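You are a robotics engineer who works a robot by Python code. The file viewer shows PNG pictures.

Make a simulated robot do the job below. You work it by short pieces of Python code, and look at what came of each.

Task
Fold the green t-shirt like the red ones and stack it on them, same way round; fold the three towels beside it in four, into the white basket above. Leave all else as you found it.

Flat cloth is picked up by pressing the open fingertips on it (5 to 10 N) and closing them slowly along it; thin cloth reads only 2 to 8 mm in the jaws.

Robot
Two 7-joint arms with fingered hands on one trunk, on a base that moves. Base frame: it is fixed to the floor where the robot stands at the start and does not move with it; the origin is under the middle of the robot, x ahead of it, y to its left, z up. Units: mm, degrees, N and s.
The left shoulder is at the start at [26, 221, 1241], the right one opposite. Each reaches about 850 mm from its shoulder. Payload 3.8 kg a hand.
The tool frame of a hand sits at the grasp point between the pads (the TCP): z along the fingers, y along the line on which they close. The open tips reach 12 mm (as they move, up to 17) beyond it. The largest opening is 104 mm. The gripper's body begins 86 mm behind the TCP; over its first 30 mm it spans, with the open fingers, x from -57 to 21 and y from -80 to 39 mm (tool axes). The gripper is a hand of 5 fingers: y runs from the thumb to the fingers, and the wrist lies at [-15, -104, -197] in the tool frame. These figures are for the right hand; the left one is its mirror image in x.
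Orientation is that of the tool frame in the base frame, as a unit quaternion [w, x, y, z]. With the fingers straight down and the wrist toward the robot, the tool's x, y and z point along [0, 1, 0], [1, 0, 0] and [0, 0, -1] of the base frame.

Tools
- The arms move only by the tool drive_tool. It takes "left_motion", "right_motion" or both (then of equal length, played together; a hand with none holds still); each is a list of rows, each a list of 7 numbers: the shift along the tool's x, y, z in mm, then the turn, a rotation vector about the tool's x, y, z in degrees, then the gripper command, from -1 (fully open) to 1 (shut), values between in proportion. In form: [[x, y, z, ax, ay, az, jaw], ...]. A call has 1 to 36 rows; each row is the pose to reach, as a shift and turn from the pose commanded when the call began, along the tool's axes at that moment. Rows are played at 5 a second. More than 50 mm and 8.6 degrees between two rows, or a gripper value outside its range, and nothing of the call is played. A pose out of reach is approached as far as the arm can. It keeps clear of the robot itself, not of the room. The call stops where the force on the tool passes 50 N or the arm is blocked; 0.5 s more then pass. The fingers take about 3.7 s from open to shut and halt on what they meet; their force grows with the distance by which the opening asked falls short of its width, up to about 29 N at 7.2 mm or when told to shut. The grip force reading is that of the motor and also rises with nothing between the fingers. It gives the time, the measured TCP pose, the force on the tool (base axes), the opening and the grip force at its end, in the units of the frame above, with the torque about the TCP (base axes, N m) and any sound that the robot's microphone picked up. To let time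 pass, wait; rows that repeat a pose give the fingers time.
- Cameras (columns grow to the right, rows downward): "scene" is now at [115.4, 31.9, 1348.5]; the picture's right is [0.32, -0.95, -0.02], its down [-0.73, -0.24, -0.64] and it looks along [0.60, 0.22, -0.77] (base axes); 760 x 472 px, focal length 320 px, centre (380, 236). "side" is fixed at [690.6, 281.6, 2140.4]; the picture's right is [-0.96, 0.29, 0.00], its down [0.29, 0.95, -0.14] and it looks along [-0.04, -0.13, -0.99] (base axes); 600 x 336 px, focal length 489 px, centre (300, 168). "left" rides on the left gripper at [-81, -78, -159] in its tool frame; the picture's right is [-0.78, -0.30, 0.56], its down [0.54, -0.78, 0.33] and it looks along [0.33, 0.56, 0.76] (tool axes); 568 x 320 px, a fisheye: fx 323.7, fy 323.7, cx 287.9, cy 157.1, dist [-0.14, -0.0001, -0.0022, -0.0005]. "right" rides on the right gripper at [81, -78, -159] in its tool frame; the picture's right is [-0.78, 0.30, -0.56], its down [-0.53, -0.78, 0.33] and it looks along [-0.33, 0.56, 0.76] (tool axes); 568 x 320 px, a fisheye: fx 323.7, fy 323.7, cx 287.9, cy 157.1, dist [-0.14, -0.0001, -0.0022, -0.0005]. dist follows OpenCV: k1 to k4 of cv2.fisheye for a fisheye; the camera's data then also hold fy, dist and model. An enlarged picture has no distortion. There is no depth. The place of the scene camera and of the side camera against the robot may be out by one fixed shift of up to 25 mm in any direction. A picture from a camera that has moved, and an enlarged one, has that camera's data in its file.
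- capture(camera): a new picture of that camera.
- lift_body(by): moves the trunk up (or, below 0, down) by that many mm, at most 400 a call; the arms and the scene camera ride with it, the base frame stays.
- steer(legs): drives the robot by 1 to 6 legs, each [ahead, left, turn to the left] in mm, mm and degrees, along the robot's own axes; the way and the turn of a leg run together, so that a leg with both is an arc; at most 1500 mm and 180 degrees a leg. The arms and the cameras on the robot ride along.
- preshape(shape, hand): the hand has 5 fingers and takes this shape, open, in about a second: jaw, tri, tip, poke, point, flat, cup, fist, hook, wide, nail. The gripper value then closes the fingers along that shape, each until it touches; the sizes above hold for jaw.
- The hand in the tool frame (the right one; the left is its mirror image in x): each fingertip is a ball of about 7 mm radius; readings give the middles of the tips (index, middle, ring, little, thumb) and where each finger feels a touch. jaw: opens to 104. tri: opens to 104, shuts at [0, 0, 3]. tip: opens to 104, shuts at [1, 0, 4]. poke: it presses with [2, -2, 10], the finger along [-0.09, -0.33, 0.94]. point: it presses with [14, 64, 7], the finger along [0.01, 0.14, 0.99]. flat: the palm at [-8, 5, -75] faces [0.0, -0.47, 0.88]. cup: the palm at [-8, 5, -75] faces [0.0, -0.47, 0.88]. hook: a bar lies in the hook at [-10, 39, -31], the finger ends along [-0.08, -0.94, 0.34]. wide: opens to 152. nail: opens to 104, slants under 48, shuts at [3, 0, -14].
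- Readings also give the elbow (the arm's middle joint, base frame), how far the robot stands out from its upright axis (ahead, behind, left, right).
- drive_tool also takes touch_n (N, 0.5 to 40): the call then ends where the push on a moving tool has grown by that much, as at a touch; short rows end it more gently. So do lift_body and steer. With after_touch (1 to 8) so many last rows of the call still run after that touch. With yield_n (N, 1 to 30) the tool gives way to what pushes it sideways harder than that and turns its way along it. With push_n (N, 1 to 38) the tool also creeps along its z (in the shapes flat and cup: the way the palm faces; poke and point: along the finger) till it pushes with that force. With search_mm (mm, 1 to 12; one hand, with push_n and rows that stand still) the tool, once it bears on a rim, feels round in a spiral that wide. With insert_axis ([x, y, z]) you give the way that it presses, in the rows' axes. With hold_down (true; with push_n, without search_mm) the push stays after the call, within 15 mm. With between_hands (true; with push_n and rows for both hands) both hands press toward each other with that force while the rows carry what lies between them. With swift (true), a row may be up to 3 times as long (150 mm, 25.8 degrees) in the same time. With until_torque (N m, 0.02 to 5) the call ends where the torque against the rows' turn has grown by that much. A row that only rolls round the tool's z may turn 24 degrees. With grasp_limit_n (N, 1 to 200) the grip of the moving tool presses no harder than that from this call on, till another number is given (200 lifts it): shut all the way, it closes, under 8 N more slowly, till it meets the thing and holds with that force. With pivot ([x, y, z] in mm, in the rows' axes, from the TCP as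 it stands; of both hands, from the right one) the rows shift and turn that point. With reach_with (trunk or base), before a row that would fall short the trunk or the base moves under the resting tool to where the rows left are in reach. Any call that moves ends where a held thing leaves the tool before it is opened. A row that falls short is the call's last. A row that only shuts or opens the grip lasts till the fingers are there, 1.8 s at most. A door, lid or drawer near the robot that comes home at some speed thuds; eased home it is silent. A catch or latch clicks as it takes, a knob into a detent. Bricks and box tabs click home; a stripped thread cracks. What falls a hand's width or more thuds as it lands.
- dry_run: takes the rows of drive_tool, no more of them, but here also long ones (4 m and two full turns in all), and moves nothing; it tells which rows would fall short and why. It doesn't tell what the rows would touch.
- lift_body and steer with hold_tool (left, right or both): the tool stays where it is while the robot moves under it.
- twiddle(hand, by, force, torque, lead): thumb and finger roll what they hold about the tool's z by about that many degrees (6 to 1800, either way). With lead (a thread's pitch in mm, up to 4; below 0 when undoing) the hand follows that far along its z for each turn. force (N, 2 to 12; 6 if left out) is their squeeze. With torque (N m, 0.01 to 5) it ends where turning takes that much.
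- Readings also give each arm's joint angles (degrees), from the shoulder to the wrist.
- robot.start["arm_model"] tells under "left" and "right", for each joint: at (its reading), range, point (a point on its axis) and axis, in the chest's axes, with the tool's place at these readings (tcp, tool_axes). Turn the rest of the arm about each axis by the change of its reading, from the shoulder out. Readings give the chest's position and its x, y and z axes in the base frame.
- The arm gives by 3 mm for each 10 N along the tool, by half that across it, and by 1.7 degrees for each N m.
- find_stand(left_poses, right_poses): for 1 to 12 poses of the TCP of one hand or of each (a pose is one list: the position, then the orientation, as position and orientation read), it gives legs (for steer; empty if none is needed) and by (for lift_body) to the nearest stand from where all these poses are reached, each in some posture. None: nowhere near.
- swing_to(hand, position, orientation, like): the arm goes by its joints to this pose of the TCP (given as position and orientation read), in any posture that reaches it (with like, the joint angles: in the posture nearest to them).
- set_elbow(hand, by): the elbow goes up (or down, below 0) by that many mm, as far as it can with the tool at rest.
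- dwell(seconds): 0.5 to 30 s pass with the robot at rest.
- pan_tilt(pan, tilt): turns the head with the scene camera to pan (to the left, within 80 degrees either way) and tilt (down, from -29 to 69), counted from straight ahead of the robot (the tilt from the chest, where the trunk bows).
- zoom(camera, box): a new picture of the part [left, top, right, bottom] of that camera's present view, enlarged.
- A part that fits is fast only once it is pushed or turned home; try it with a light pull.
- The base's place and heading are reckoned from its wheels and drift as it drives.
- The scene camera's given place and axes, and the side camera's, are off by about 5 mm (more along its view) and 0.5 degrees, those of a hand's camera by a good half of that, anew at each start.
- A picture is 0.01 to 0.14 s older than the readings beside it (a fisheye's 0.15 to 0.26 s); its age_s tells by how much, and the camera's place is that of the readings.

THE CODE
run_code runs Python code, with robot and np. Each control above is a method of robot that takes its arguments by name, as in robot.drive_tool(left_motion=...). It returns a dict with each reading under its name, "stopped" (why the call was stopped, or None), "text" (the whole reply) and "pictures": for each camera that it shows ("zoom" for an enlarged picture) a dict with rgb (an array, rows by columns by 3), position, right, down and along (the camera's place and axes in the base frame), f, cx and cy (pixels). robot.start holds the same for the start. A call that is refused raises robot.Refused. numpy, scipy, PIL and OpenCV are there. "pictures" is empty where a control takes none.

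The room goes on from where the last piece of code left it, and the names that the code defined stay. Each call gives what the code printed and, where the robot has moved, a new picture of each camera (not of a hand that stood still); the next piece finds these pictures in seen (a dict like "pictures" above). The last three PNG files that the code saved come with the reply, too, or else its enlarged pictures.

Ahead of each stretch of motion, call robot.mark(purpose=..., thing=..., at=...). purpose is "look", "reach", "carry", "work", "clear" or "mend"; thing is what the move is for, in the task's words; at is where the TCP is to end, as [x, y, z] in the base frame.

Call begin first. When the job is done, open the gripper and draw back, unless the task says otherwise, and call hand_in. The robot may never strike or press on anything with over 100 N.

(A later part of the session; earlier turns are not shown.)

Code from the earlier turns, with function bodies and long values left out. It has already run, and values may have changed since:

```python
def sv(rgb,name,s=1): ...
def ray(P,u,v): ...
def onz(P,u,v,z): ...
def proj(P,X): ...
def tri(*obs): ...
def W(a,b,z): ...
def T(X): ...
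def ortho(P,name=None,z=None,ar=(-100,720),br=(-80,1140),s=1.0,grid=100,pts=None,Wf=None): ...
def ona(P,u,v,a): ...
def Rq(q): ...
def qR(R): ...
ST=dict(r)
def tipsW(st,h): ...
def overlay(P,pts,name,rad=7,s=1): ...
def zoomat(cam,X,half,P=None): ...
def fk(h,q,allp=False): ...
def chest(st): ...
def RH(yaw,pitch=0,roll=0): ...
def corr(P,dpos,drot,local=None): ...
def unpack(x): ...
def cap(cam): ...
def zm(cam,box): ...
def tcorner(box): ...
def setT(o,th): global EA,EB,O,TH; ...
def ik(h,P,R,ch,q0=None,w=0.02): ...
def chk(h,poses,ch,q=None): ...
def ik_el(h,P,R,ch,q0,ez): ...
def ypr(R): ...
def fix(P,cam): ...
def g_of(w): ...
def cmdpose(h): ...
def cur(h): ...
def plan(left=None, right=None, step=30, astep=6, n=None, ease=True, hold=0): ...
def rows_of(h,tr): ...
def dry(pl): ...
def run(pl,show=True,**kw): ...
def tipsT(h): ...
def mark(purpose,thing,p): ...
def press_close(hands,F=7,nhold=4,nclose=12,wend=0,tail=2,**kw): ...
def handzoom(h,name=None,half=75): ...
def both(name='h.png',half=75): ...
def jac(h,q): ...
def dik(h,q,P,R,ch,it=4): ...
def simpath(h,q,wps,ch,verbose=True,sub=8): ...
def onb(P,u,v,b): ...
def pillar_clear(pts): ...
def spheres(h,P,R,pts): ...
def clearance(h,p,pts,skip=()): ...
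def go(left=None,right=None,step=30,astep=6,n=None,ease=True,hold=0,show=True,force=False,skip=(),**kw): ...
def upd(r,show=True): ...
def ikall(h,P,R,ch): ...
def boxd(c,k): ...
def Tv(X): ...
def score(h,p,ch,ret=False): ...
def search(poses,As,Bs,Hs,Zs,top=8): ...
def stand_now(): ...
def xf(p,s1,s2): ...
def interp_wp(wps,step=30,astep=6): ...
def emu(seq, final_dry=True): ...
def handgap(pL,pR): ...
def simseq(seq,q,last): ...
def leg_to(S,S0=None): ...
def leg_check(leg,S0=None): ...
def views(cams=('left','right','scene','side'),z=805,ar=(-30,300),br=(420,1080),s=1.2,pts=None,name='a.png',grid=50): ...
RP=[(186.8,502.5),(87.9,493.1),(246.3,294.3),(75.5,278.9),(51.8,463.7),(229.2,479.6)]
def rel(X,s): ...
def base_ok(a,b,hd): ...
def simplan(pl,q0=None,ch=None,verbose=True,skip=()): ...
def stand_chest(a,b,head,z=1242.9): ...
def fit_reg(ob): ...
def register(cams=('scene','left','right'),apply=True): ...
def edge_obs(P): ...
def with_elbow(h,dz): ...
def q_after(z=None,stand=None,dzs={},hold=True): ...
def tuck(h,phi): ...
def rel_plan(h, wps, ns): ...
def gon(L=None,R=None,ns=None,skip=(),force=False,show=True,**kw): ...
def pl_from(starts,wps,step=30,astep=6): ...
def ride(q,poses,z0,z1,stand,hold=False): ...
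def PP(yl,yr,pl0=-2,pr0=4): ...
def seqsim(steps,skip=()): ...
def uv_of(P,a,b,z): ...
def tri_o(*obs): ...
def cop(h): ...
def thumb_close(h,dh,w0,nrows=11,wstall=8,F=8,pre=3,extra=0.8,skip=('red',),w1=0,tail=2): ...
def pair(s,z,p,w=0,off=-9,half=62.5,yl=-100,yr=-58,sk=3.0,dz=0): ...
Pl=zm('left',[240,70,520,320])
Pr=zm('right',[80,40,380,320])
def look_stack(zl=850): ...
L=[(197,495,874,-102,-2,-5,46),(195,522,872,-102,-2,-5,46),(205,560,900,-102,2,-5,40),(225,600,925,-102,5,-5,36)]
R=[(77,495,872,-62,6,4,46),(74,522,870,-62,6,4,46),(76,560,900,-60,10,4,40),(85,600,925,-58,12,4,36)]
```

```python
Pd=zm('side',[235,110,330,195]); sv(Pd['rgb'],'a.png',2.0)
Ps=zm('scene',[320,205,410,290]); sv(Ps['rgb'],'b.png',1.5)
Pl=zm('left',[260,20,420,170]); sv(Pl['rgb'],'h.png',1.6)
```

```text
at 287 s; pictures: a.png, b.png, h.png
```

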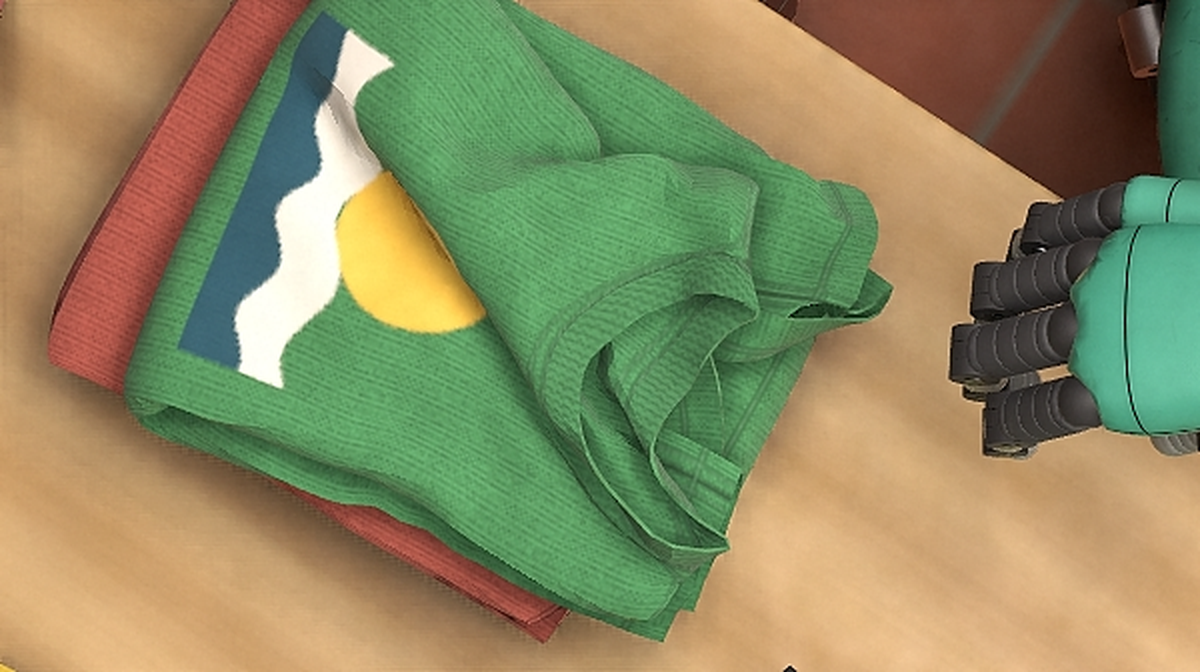

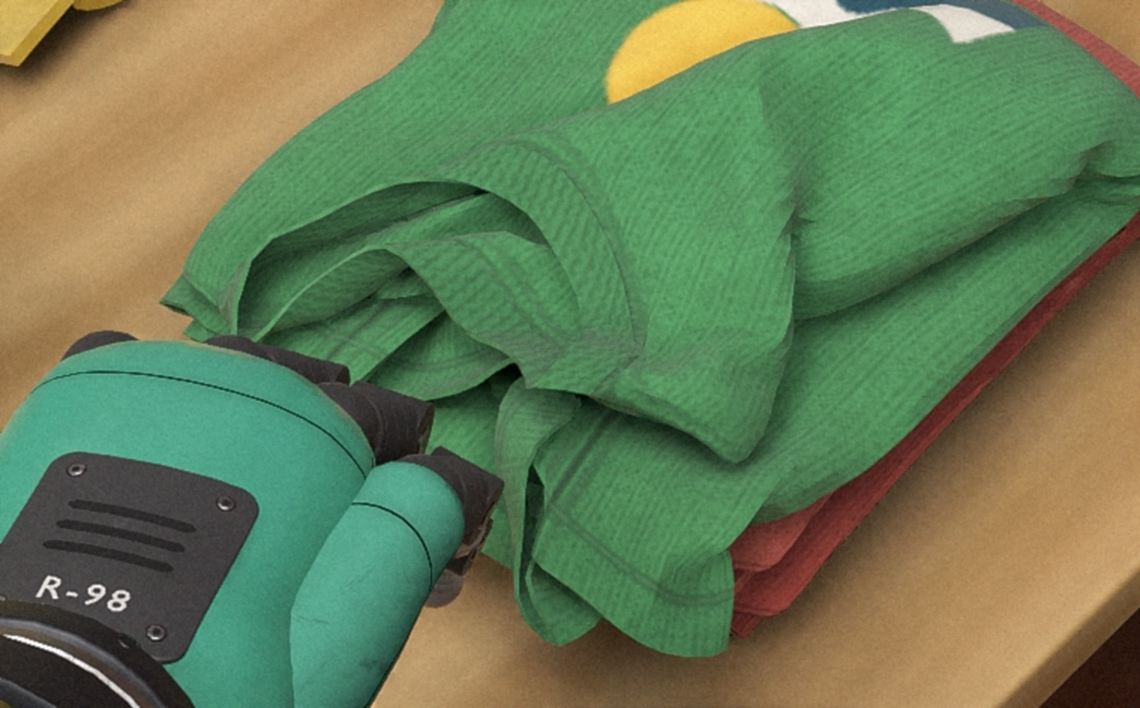

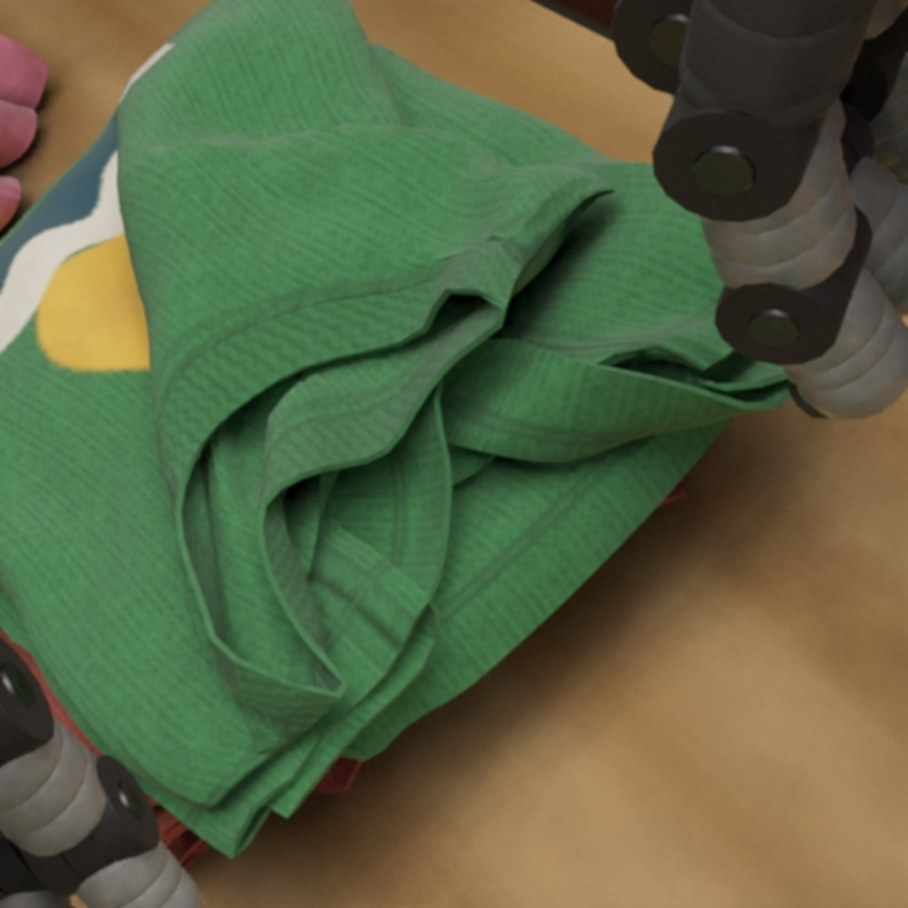

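```python
def t3(*obs):
    X,e=tri(*obs); return np.round(T(X),1),np.round(e,1)
print('corner',t3((Pd,378.5,90),(Ps,493,308),(Pl,381,120)))
print('tip',t3((Pd,378.5,159),(Ps,353,259),(Pl,314,203)))
print('seam',t3((Pd,374,128),(Ps,400,263),(Pl,318,178)))
print('far tip',t3((Pd,364,274),(Pl,214,433)))
print('far shoulder',t3((Pd,330,308),(Pl,135,502),(Ps,122,190)))
print('far hem',t3((Pd,333,320),(Pl,146,535),(Ps,108,202)))
print('near hem',t3((Pd,445,146),(Ps,367,430)))
print('near hem2',t3((Pd,432,97),(Ps,484,433)))
print('ridge',t3((Pd,243,155),(Ps,405,70),(Pl,94,232)))
```

```text
corner (array([ 65.9, 459.1, 864.9]), array([1.9, 1.6, 2.4]))
tip (array([106.7, 486.8, 882. ]), array([1.6, 1.6, 1.8]))
seam (array([ 94.8, 473.5, 877.5]), array([4.3, 0.6, 4.5]))
far tip (array([174.5, 522.3, 873.2]), array([0.2, 0.2]))
far shoulder (array([204.6, 514. , 859.4]), array([1.3, 3. , 2.4]))
far hem (array([209.4, 519.1, 850.8]), array([1.7, 2.2, 2. ]))
near hem (array([ 69. , 517.1, 846.5]), array([0.6, 0.6]))
near hem2 (array([ 43.2, 488.7, 839. ]), array([2.8, 2.8]))
ridge (array([157.1, 411.6, 876.3]), array([3.7, 1.7, 3.7]))
at 287 s; pictures: none, as the robot has not moved
```

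```python
mark('mend','green t-shirt',(86,455,869))
r=go(None,[(60,520,900,-62,42,2,34),(68,490,880,-62,55,0,34),(86,455,869,-62,55,0,34)],step=16,astep=6,skip=('red',))
sv(np.hstack([zm('left',[300,20,460,170])['rgb'],handzoom('right',half=75)['rgb']]),'h.png')
sv(zm('scene',[330,205,420,300])['rgb'],'a.png',1.3)
print(tipsT('right'))
```

```text
sim r err 0 limit margin 17(j6) end q [ 27   7 -82  73 -65 -89 107] elb [-311  519 1018] {'table': (44, 'hand3')}
sim arms gap 54 ('hand4', 'hand4', 0)
dry: 12 rows; every row is in reach
t 290.0 stopped: None
  l T [223.8 600.7 925.2] ypr [-101.9    5.    -5.1] F [-0.3  0.3 -0.3] w 36.7 g 0.1 q [ 24  52 -30  98  84 -60 -38] elb [ 141 1012 1114]
  r T [ 85.4 456.  870.6] ypr [-61.8  55.1   0.1] F [-1.1  1.4  3.1] w 33.5 g 0.0 q [ 27   7 -81  74 -65 -89 107] elb [-313  519 1017]
[[ 98.2 443.6 888.6]
 [ 83.7 435.5 888. ]
 [ 68.2 430.  892. ]
 [ 50.  430.4 900.2]
 [ 80.6 465.4 849.9]]
at 290 s; pictures: scene, right, side, h.png, a.png
```

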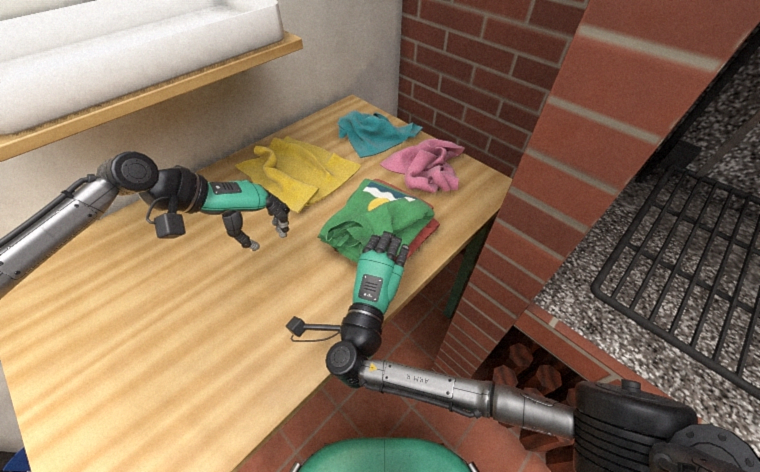

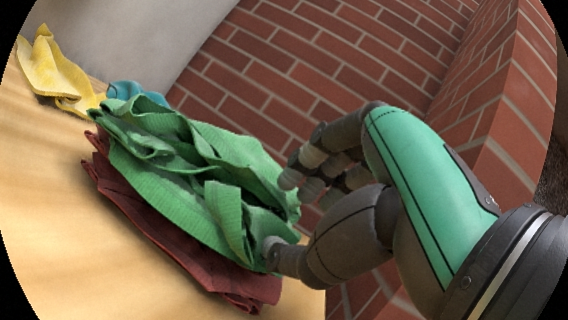

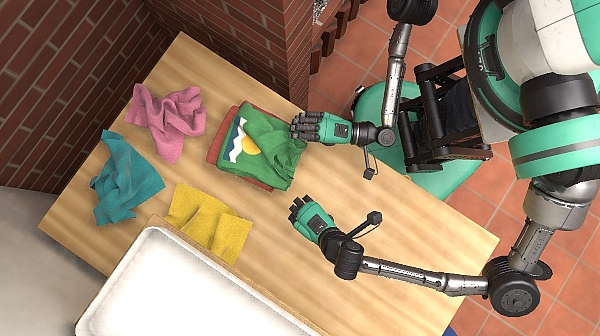

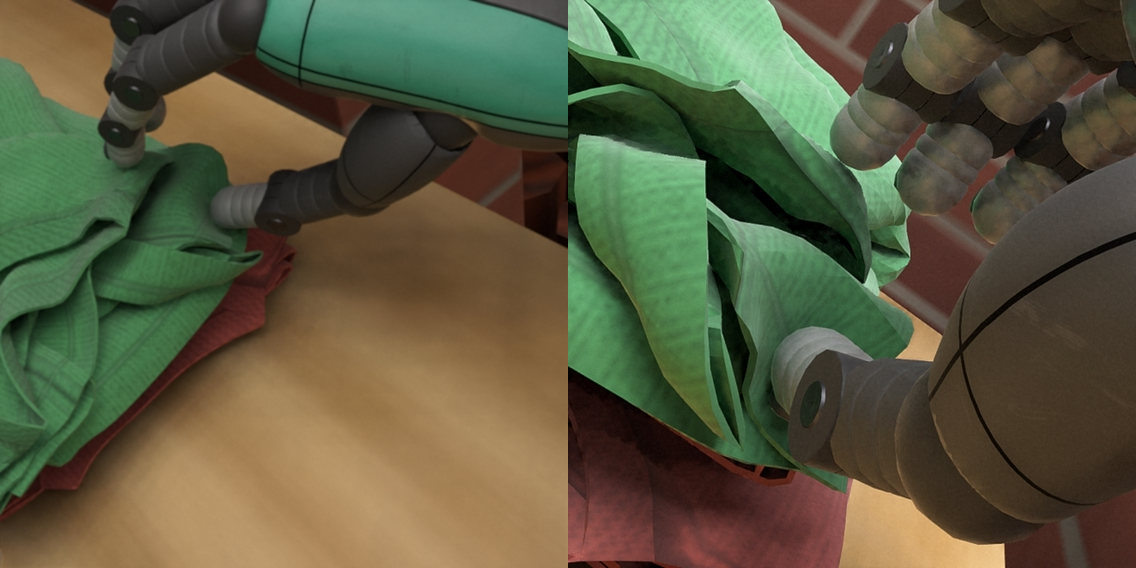

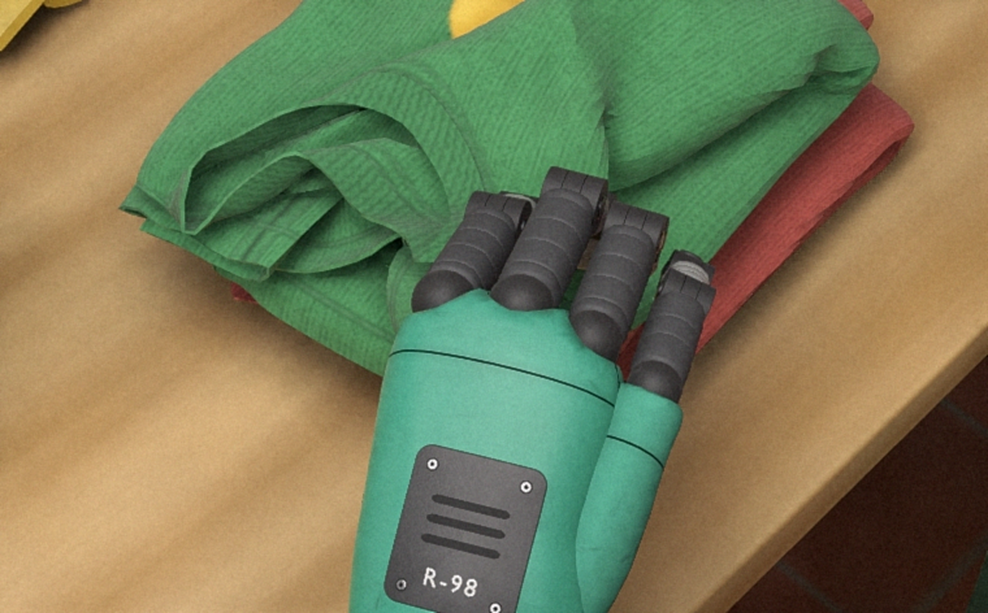

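```python
ortho(zm('side',[190,70,360,240]),'b.png',z=860,ar=(0,320),br=(200,560),s=2,grid=50,pts=RP)
Pl=zm('left',[300,20,420,140]); Pr=handzoom('right',half=75); sv(np.hstack([Pl['rgb'],Pr['rgb']]),'h.png',1.3)
```

```text
at 290 s; pictures: b.png, h.png
```

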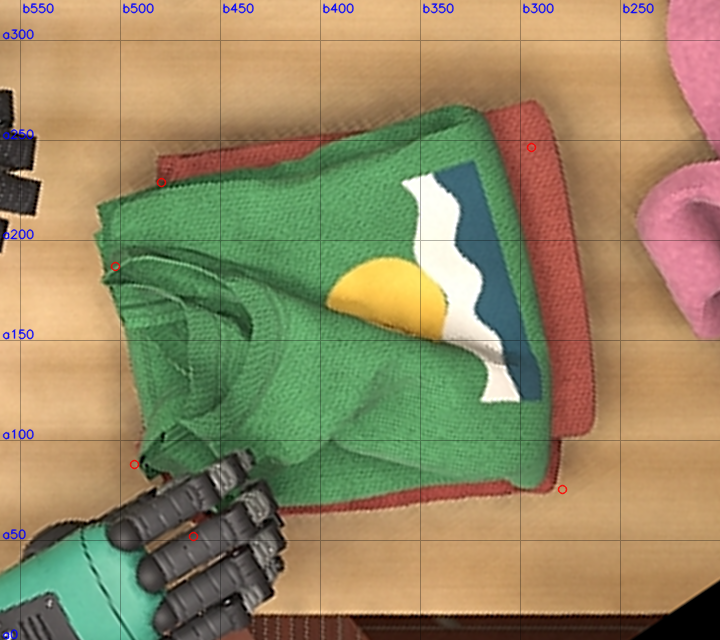

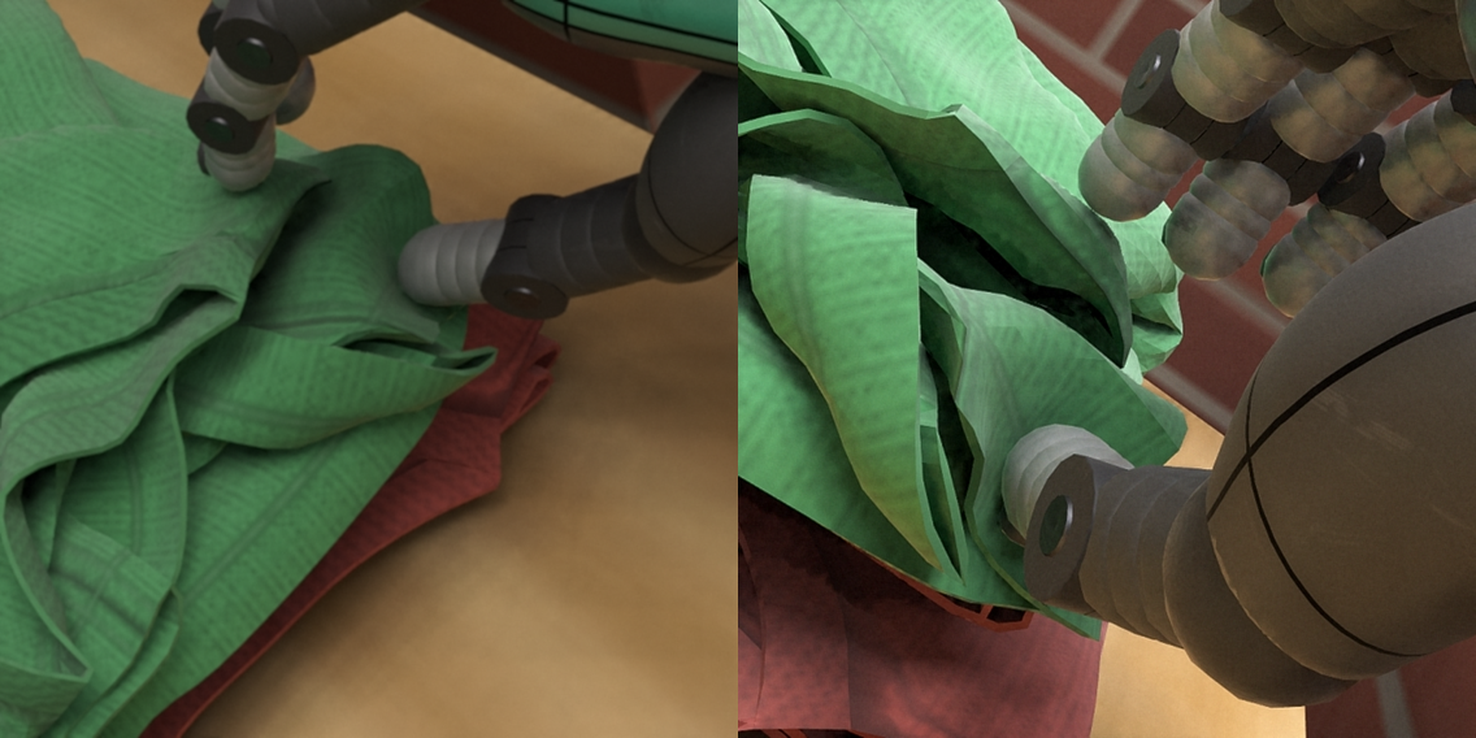

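```python
mark('mend','red t-shirts',(75,476,869))
r=go(None,[(75,476,869,-62,55,0,34)],step=6,skip=('red',))
ortho(zm('side',[190,70,360,240]),'b.png',z=850,ar=(0,320),br=(200,560),s=2,grid=50,pts=RP)
Pl=zm('left',[300,20,440,160]); Pr=handzoom('right',half=75); sv(np.hstack([Pl['rgb'],Pr['rgb']]),'h.png',1.3)
```

```text
sim r err 0 limit margin 23(j6) end q [ 25   6 -83  75 -66 -91 106] elb [-318  527 1013] {'table': (44, 'hand3')}
dry: 6 rows; every row is in reach
t 291.5 stopped: None
  l T [224.1 600.4 925.1] ypr [-101.9    5.    -5.1] F [-0.   0.3 -0.2] w 36.7 g 0.0 q [ 24  52 -30  98  84 -60 -38] elb [ 141 1012 1114]
  r T [ 74.7 476.1 868.5] ypr [-61.7  55.1   0. ] F [ 0.1 -0.1 -0.1] w 35.4 g 0.1 q [ 25   6 -82  76 -67 -91 106] elb [-318  526 1013]
at 292 s; pictures: scene, right, side, b.png, h.png
```

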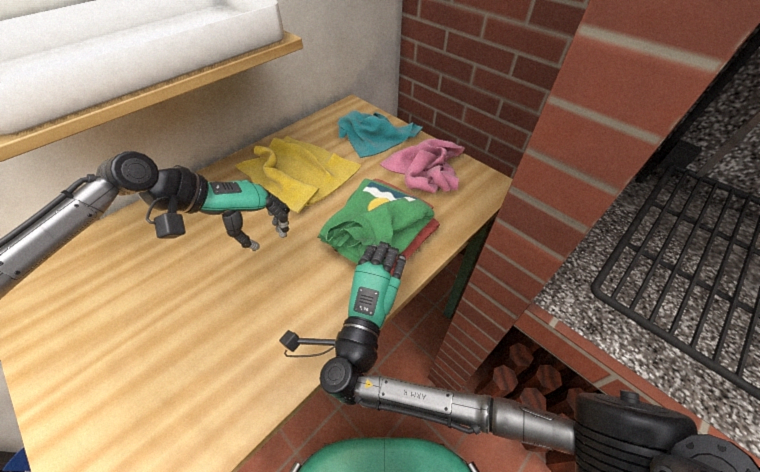

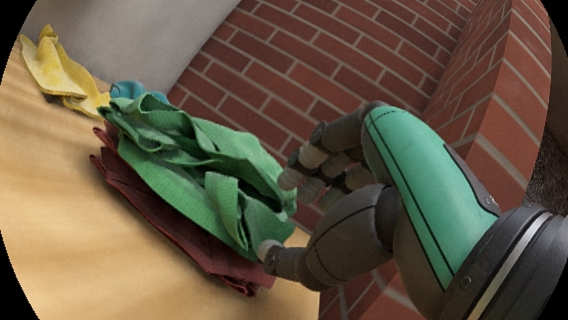

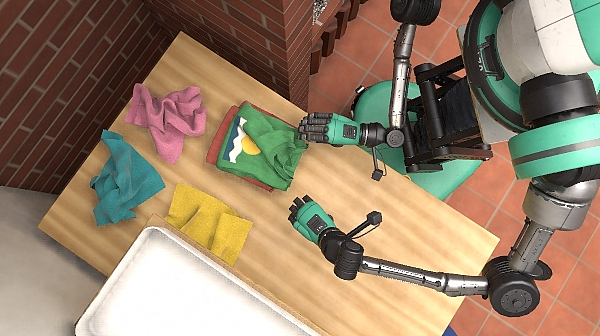

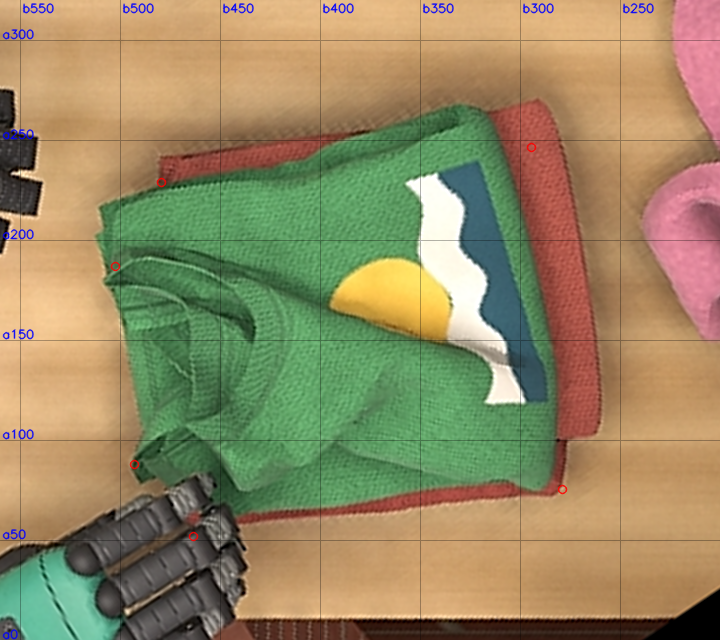

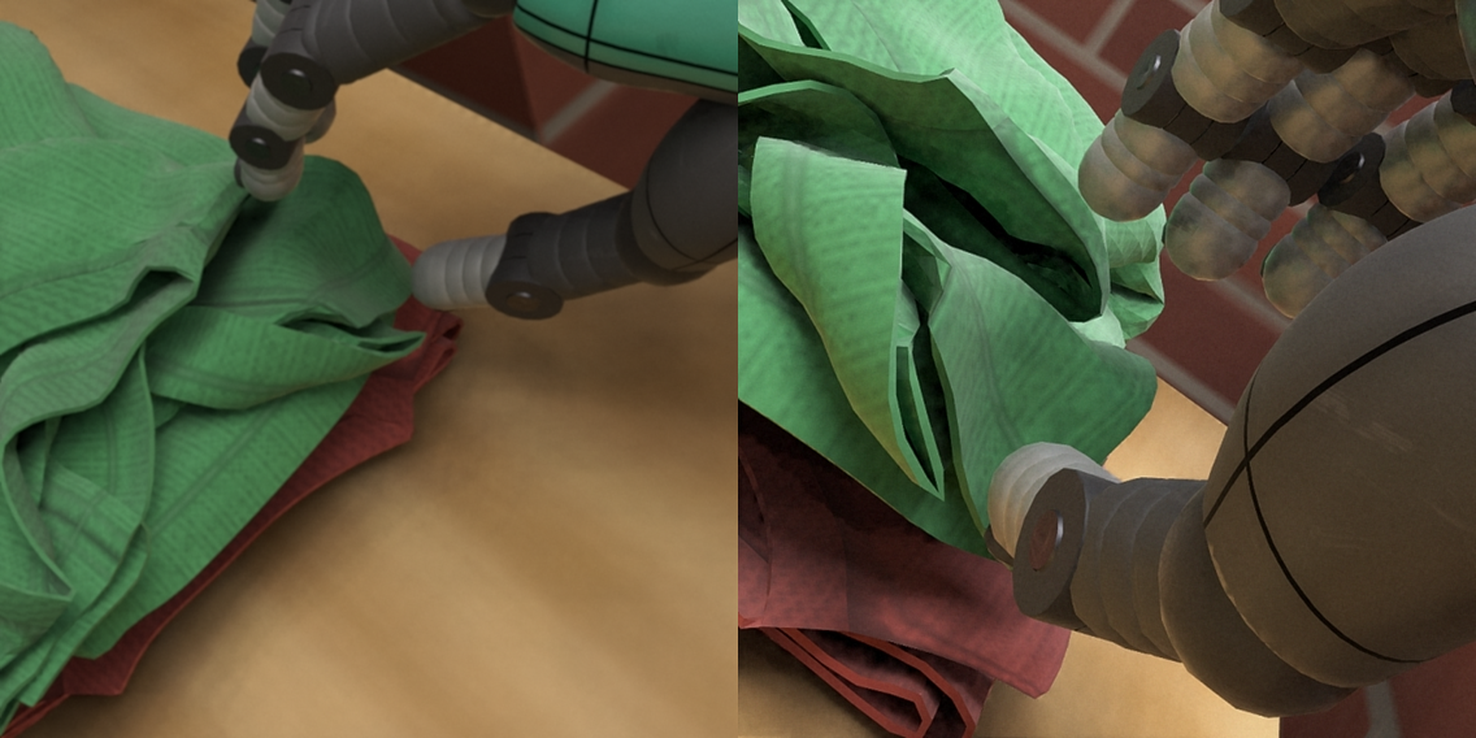

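```python
Pd=zm('side',[245,110,325,175]); sv(Pd['rgb'],'a.png',1.6)
print('corner',t3((Pl,250/1.3,190/1.3),(Pr,(1105-738)/1.3,315/1.3)))
print('tip',t3((Pl,195/1.3,295/1.3),(Pr,(870-738)/1.3,68/1.3)))
print('seam',t3((Pl,205/1.3,255/1.3),(Pr,(953-738)/1.3,72/1.3)))
print('hem hump',t3((Pl,350/1.3,172/1.3),(Pr,(1150-738)/1.3,365/1.3)))
print('hem loop',t3((Pl,424/1.3,337/1.3),(Pr,(943-738)/1.3,497/1.3)))
print('hem loop top',t3((Pl,265/1.3,312/1.3),(Pr,(905-738)/1.3,172/1.3)))
print(tipsT('right'))
```

```text
corner (array([ 80. , 431. , 861.8]), array([0.8, 0.8]))
tip (array([120.2, 474.4, 880.5]), array([4.9, 4.9]))
seam (array([112.1, 470.5, 885.6]), array([3.3, 3.3]))
hem hump (array([ 66.7, 454.6, 863.9]), array([1.3, 1.3]))
hem loop (array([ 78.9, 488.4, 839.3]), array([1., 1.]))
hem loop top (array([108.1, 480.3, 870.4]), array([2.3, 2.3]))
[[ 87.5 463.6 886.5]
 [ 73.  455.6 885.9]
 [ 57.6 450.1 889.9]
 [ 39.3 450.5 898.1]
 [ 69.7 486.7 845.7]]
at 292 s; pictures: a.png
```

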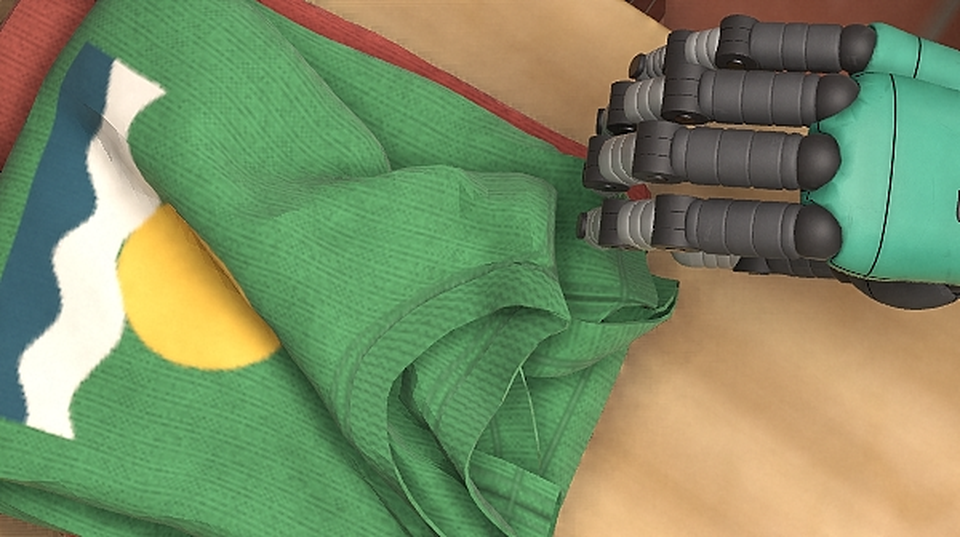

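```python
mark('mend','green t-shirt',(105,439,893))
r=go(None,[(78,484,890,-62,60,0,30),(92,462,895,-62,60,0,30),(105,439,893,-62,60,0,30)],step=9,skip=('red',))
Pl=zm('left',[300,10,440,150]); Pr=handzoom('right',half=75); sv(np.hstack([Pl['rgb'],Pr['rgb']]),'h.png',1.3)
print(tipsT('right'))
```

```text
sim r err 0 limit margin 20(j6) end q [ 30   5 -81  70 -68 -89 108] elb [-297  516 1024] {'table': (46, 'hand3')}
dry: 10 rows; every row is in reach
t 293.8 stopped: None
  l T [224.  600.3 925. ] ypr [-101.9    5.    -5.1] F [ 0.1  0.3 -0.2] w 36.7 g 0.0 q [ 24  52 -30  98  84 -60 -38] elb [ 141 1012 1115]
  r T [105.4 438.4 893.1] ypr [-62.3  59.9  -0.3] F [-0.1  0.1 -0.4] w 30.5 g 0.1 q [ 30   5 -82  70 -67 -89 108] elb [-295  515 1025]
[[117.1 428.2 908.9]
 [102.7 420.  910.9]
 [ 86.1 415.2 912.7]
 [ 68.7 416.7 921.2]
 [101.5 446.1 871.7]]
at 294 s; pictures: scene, right, side, h.png
```

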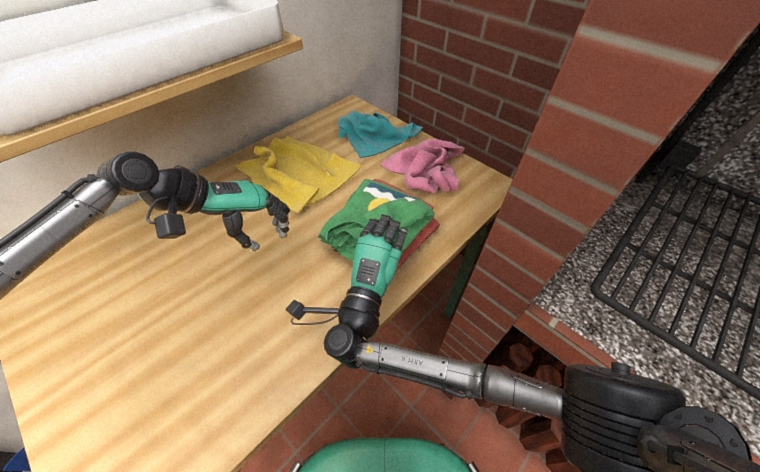

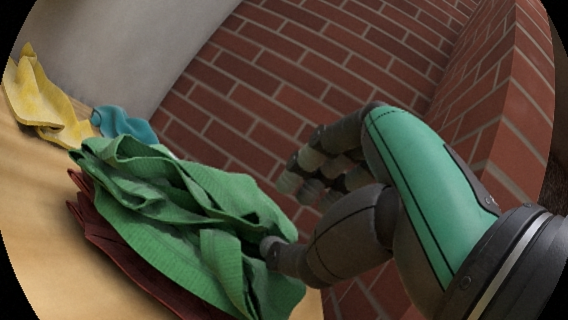

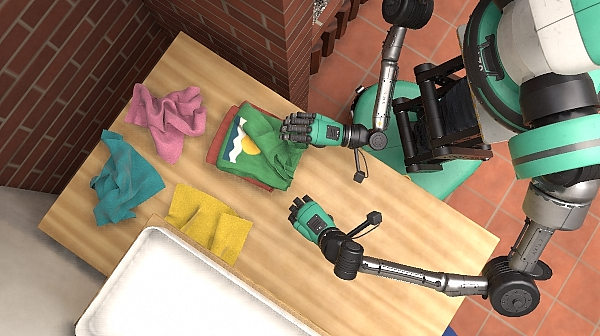

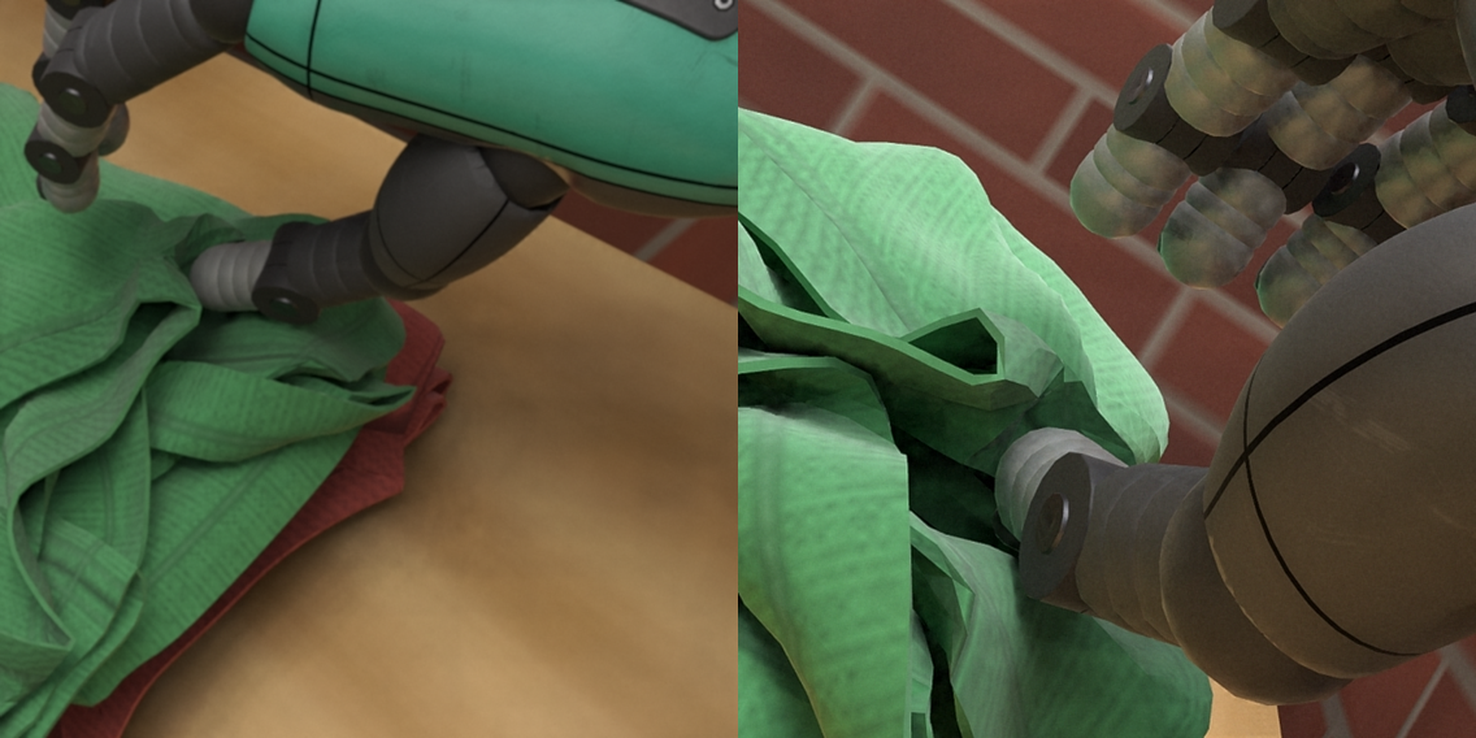

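```python
def at_thumb(Pt,yaw,p,roll,w):
    R=RH(yaw,p,roll); X=W(*Pt)-R@np.array([0,-(w+14)/2,3.]); return tuple(np.r_[T(X),yaw,p,roll,w])
Pt=(101.5,446,869)
wp=[at_thumb(Pt,-62,30,0,26),at_thumb(Pt,-62,32,0,0)]; print(np.round(wp,1))
r=gon(None,wp+[wp[-1]],[5,7,1],skip=('red',))
Pl=zm('left',[300,10,440,150]); Pr=handzoom('right',half=75); sv(np.hstack([Pl['rgb'],Pr['rgb']]),'h.png',1.3)
print(ST['right_fingertips'])
```

```text
[[108.9 432.  881.6 -62.   30.    0.   26. ]
 [103.5 442.2 875.3 -62.   32.    0.    0. ]]
sim r err 0 limit margin 28(j6) end q [ 28   8 -70  86 -41 -82  89] elb [-311  504 1024] {'table': (67, 'hand3')}
dry: 13 rows; every row is in reach
t 296.9 stopped: None
  l T [224.1 600.4 925.1] ypr [-101.9    5.    -5.1] F [-0.1  0.5 -0.2] w 36.7 g 0.1 q [ 24  52 -30  98  84 -60 -38] elb [ 141 1012 1114]
  r T [103.4 442.2 874.8] ypr [-61.9  32.    0.4] F [ 0.3  0.2 -0.2] w 4.3 g 29.1 q [ 28   8 -70  86 -41 -82  89] elb [-312  503 1024]
[[9.7, 13.1, 5.2], [-10.9, 7.1, 2.7], [-27.3, 4.5, 1.0], [-43.1, 6.9, -11.9], [3.5, 3.3, -2.6]]
at 297 s; pictures: scene, right, side, h.png
```

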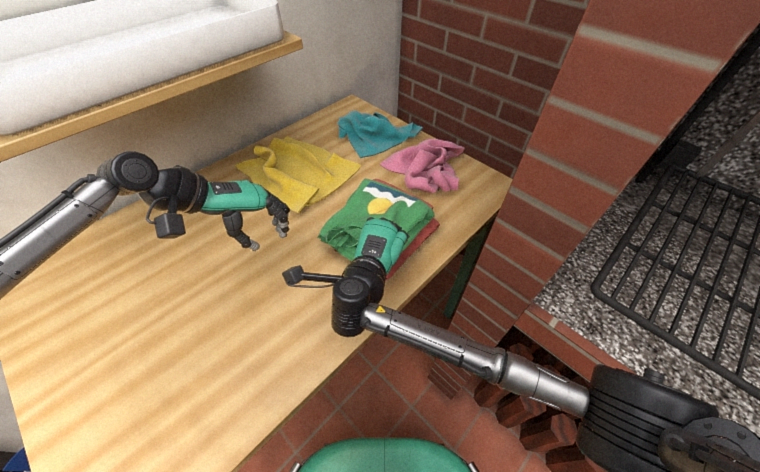

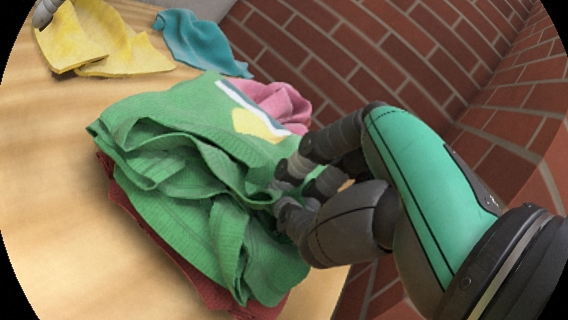

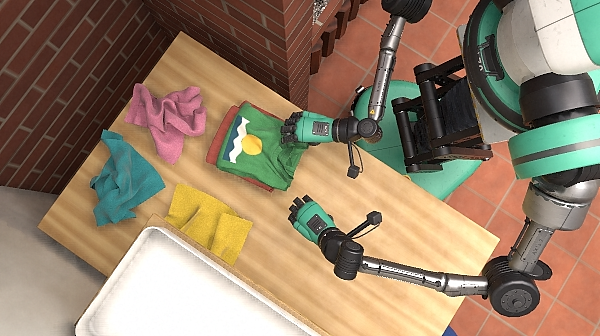

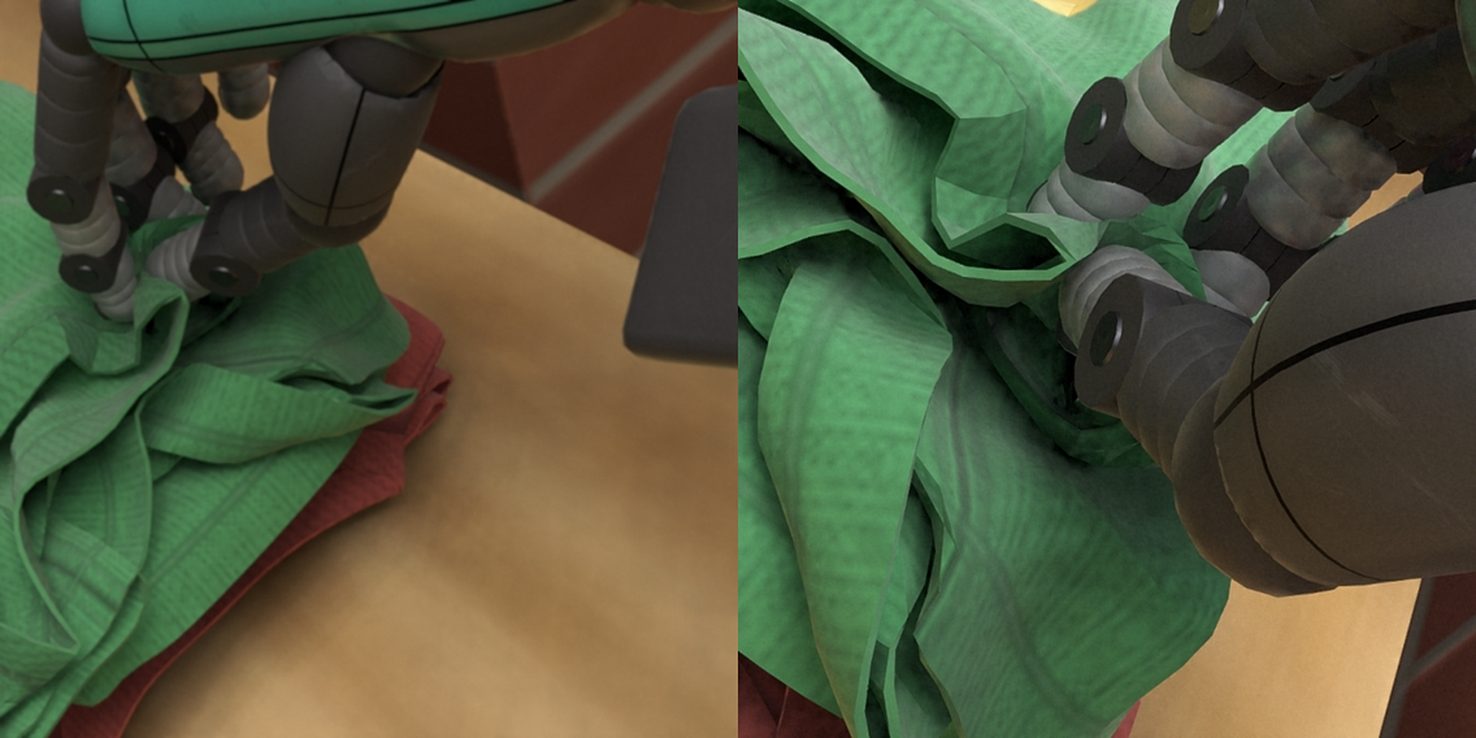

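```python
mark('mend','green t-shirt',(66,480,872))
r=go(None,[(88,458,884,-62,38,0,0),(66,480,874,-62,45,0,0)],step=9,skip=('red',))
ortho(zm('side',[190,70,360,240]),'b.png',z=855,ar=(0,320),br=(200,560),s=2,grid=50,pts=RP)
Pl=zm('left',[270,10,450,180]); Pr=zm('right',[80,60,340,320]); sv(np.hstack([Pl['rgb'],Pr['rgb']]),'h.png',1.2)
```

```text
sim r err 0 limit margin 25(j6) end q [ 24  10 -79  87 -58 -90  98] elb [-334  516 1012] {'table': (64, 'hand3')}
dry: 8 rows; every row is in reach
t 298.9 stopped: None
  l T [224.1 600.4 925.1] ypr [-101.9    5.    -5.1] F [-0.1  0.6 -0.2] w 36.7 g 0.0 q [ 24  52 -30  98  84 -60 -38] elb [ 142 1012 1114]
  r T [ 66.  479.4 874.3] ypr [-61.9  45.3  -0. ] F [ 0.3 -0.1 -0.3] w 1.1 g 28.9 q [ 24  10 -79  87 -58 -90  98] elb [-334  516 1012]
at 299 s; pictures: scene, right, side, b.png, h.png
```

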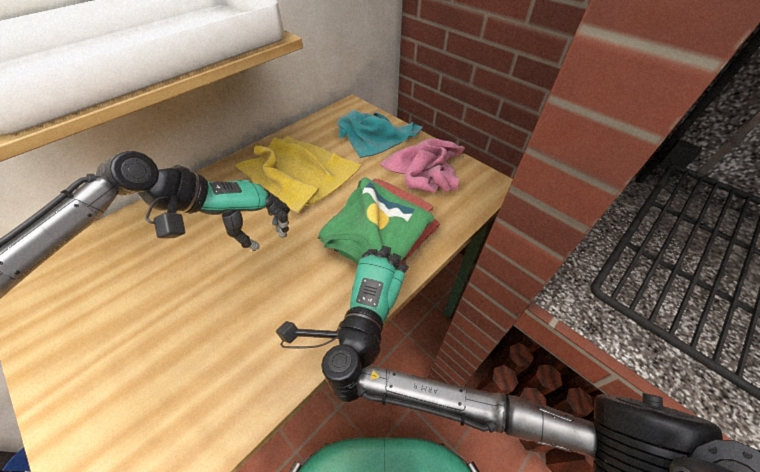

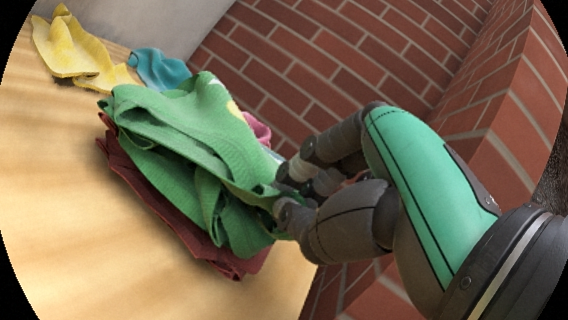

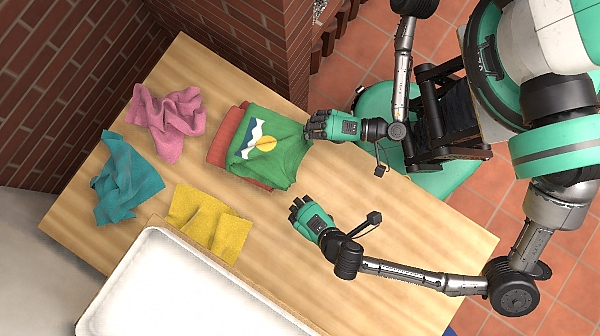

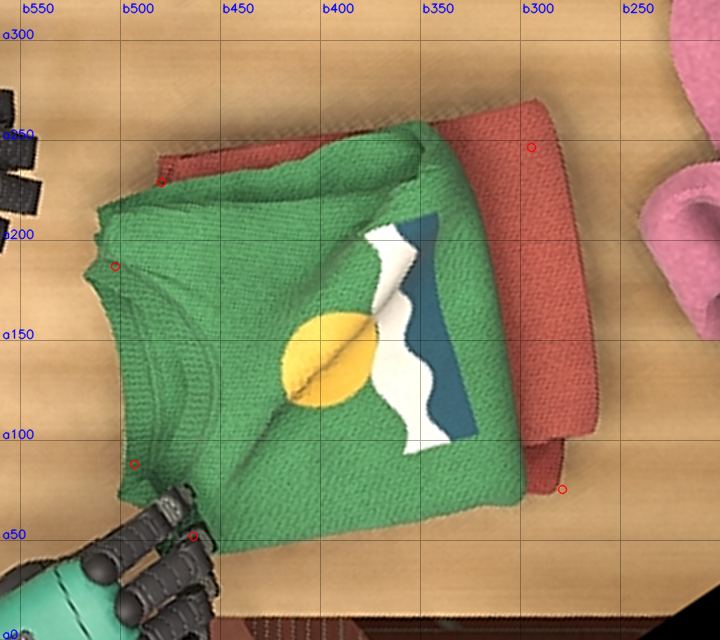

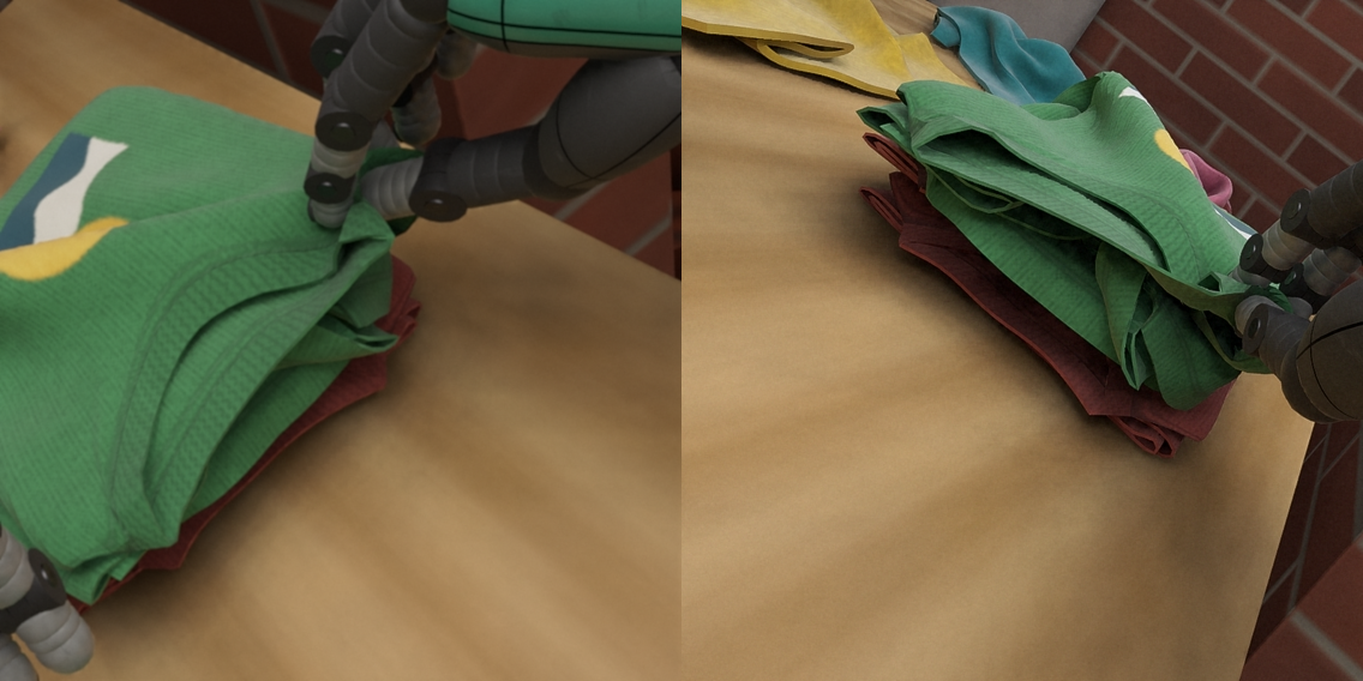

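```python
r=go(None,[(76,469,870,-62,45,0,0)],step=5,skip=('red',))
ortho(zm('side',[190,70,360,240]),'b.png',z=855,ar=(0,320),br=(200,560),s=2,grid=50,pts=RP)
Pl=zm('left',[200,10,450,190]); Pr=zm('right',[80,60,340,320]); sv(np.hstack([Pl['rgb'],Pr['rgb']]),'h.png',1.2)
sv(zm('scene',[300,160,460,290])['rgb'],'a.png',1.2)
```

```text
sim r err 0 limit margin 25(j6) end q [ 25   9 -78  84 -57 -88  99] elb [-327  514 1015] {'table': (60, 'hand3')}
dry: 5 rows; every row is in reach
t 300.6 stopped: None
  l T [224.1 600.4 925.1] ypr [-101.9    5.    -5.1] F [-0.   0.4 -0.2] w 36.7 g 0.1 q [ 24  52 -30  98  84 -60 -38] elb [ 141 1012 1114]
  r T [ 76.2 469.6 870.1] ypr [-62.5  44.7  -0.2] F [-0.   0.3 -0.4] w 1.1 g 29.2 q [ 25   9 -78  84 -57 -88  98] elb [-326  516 1014]
at 301 s; pictures: scene, right, side, b.png, h.png, a.png
```

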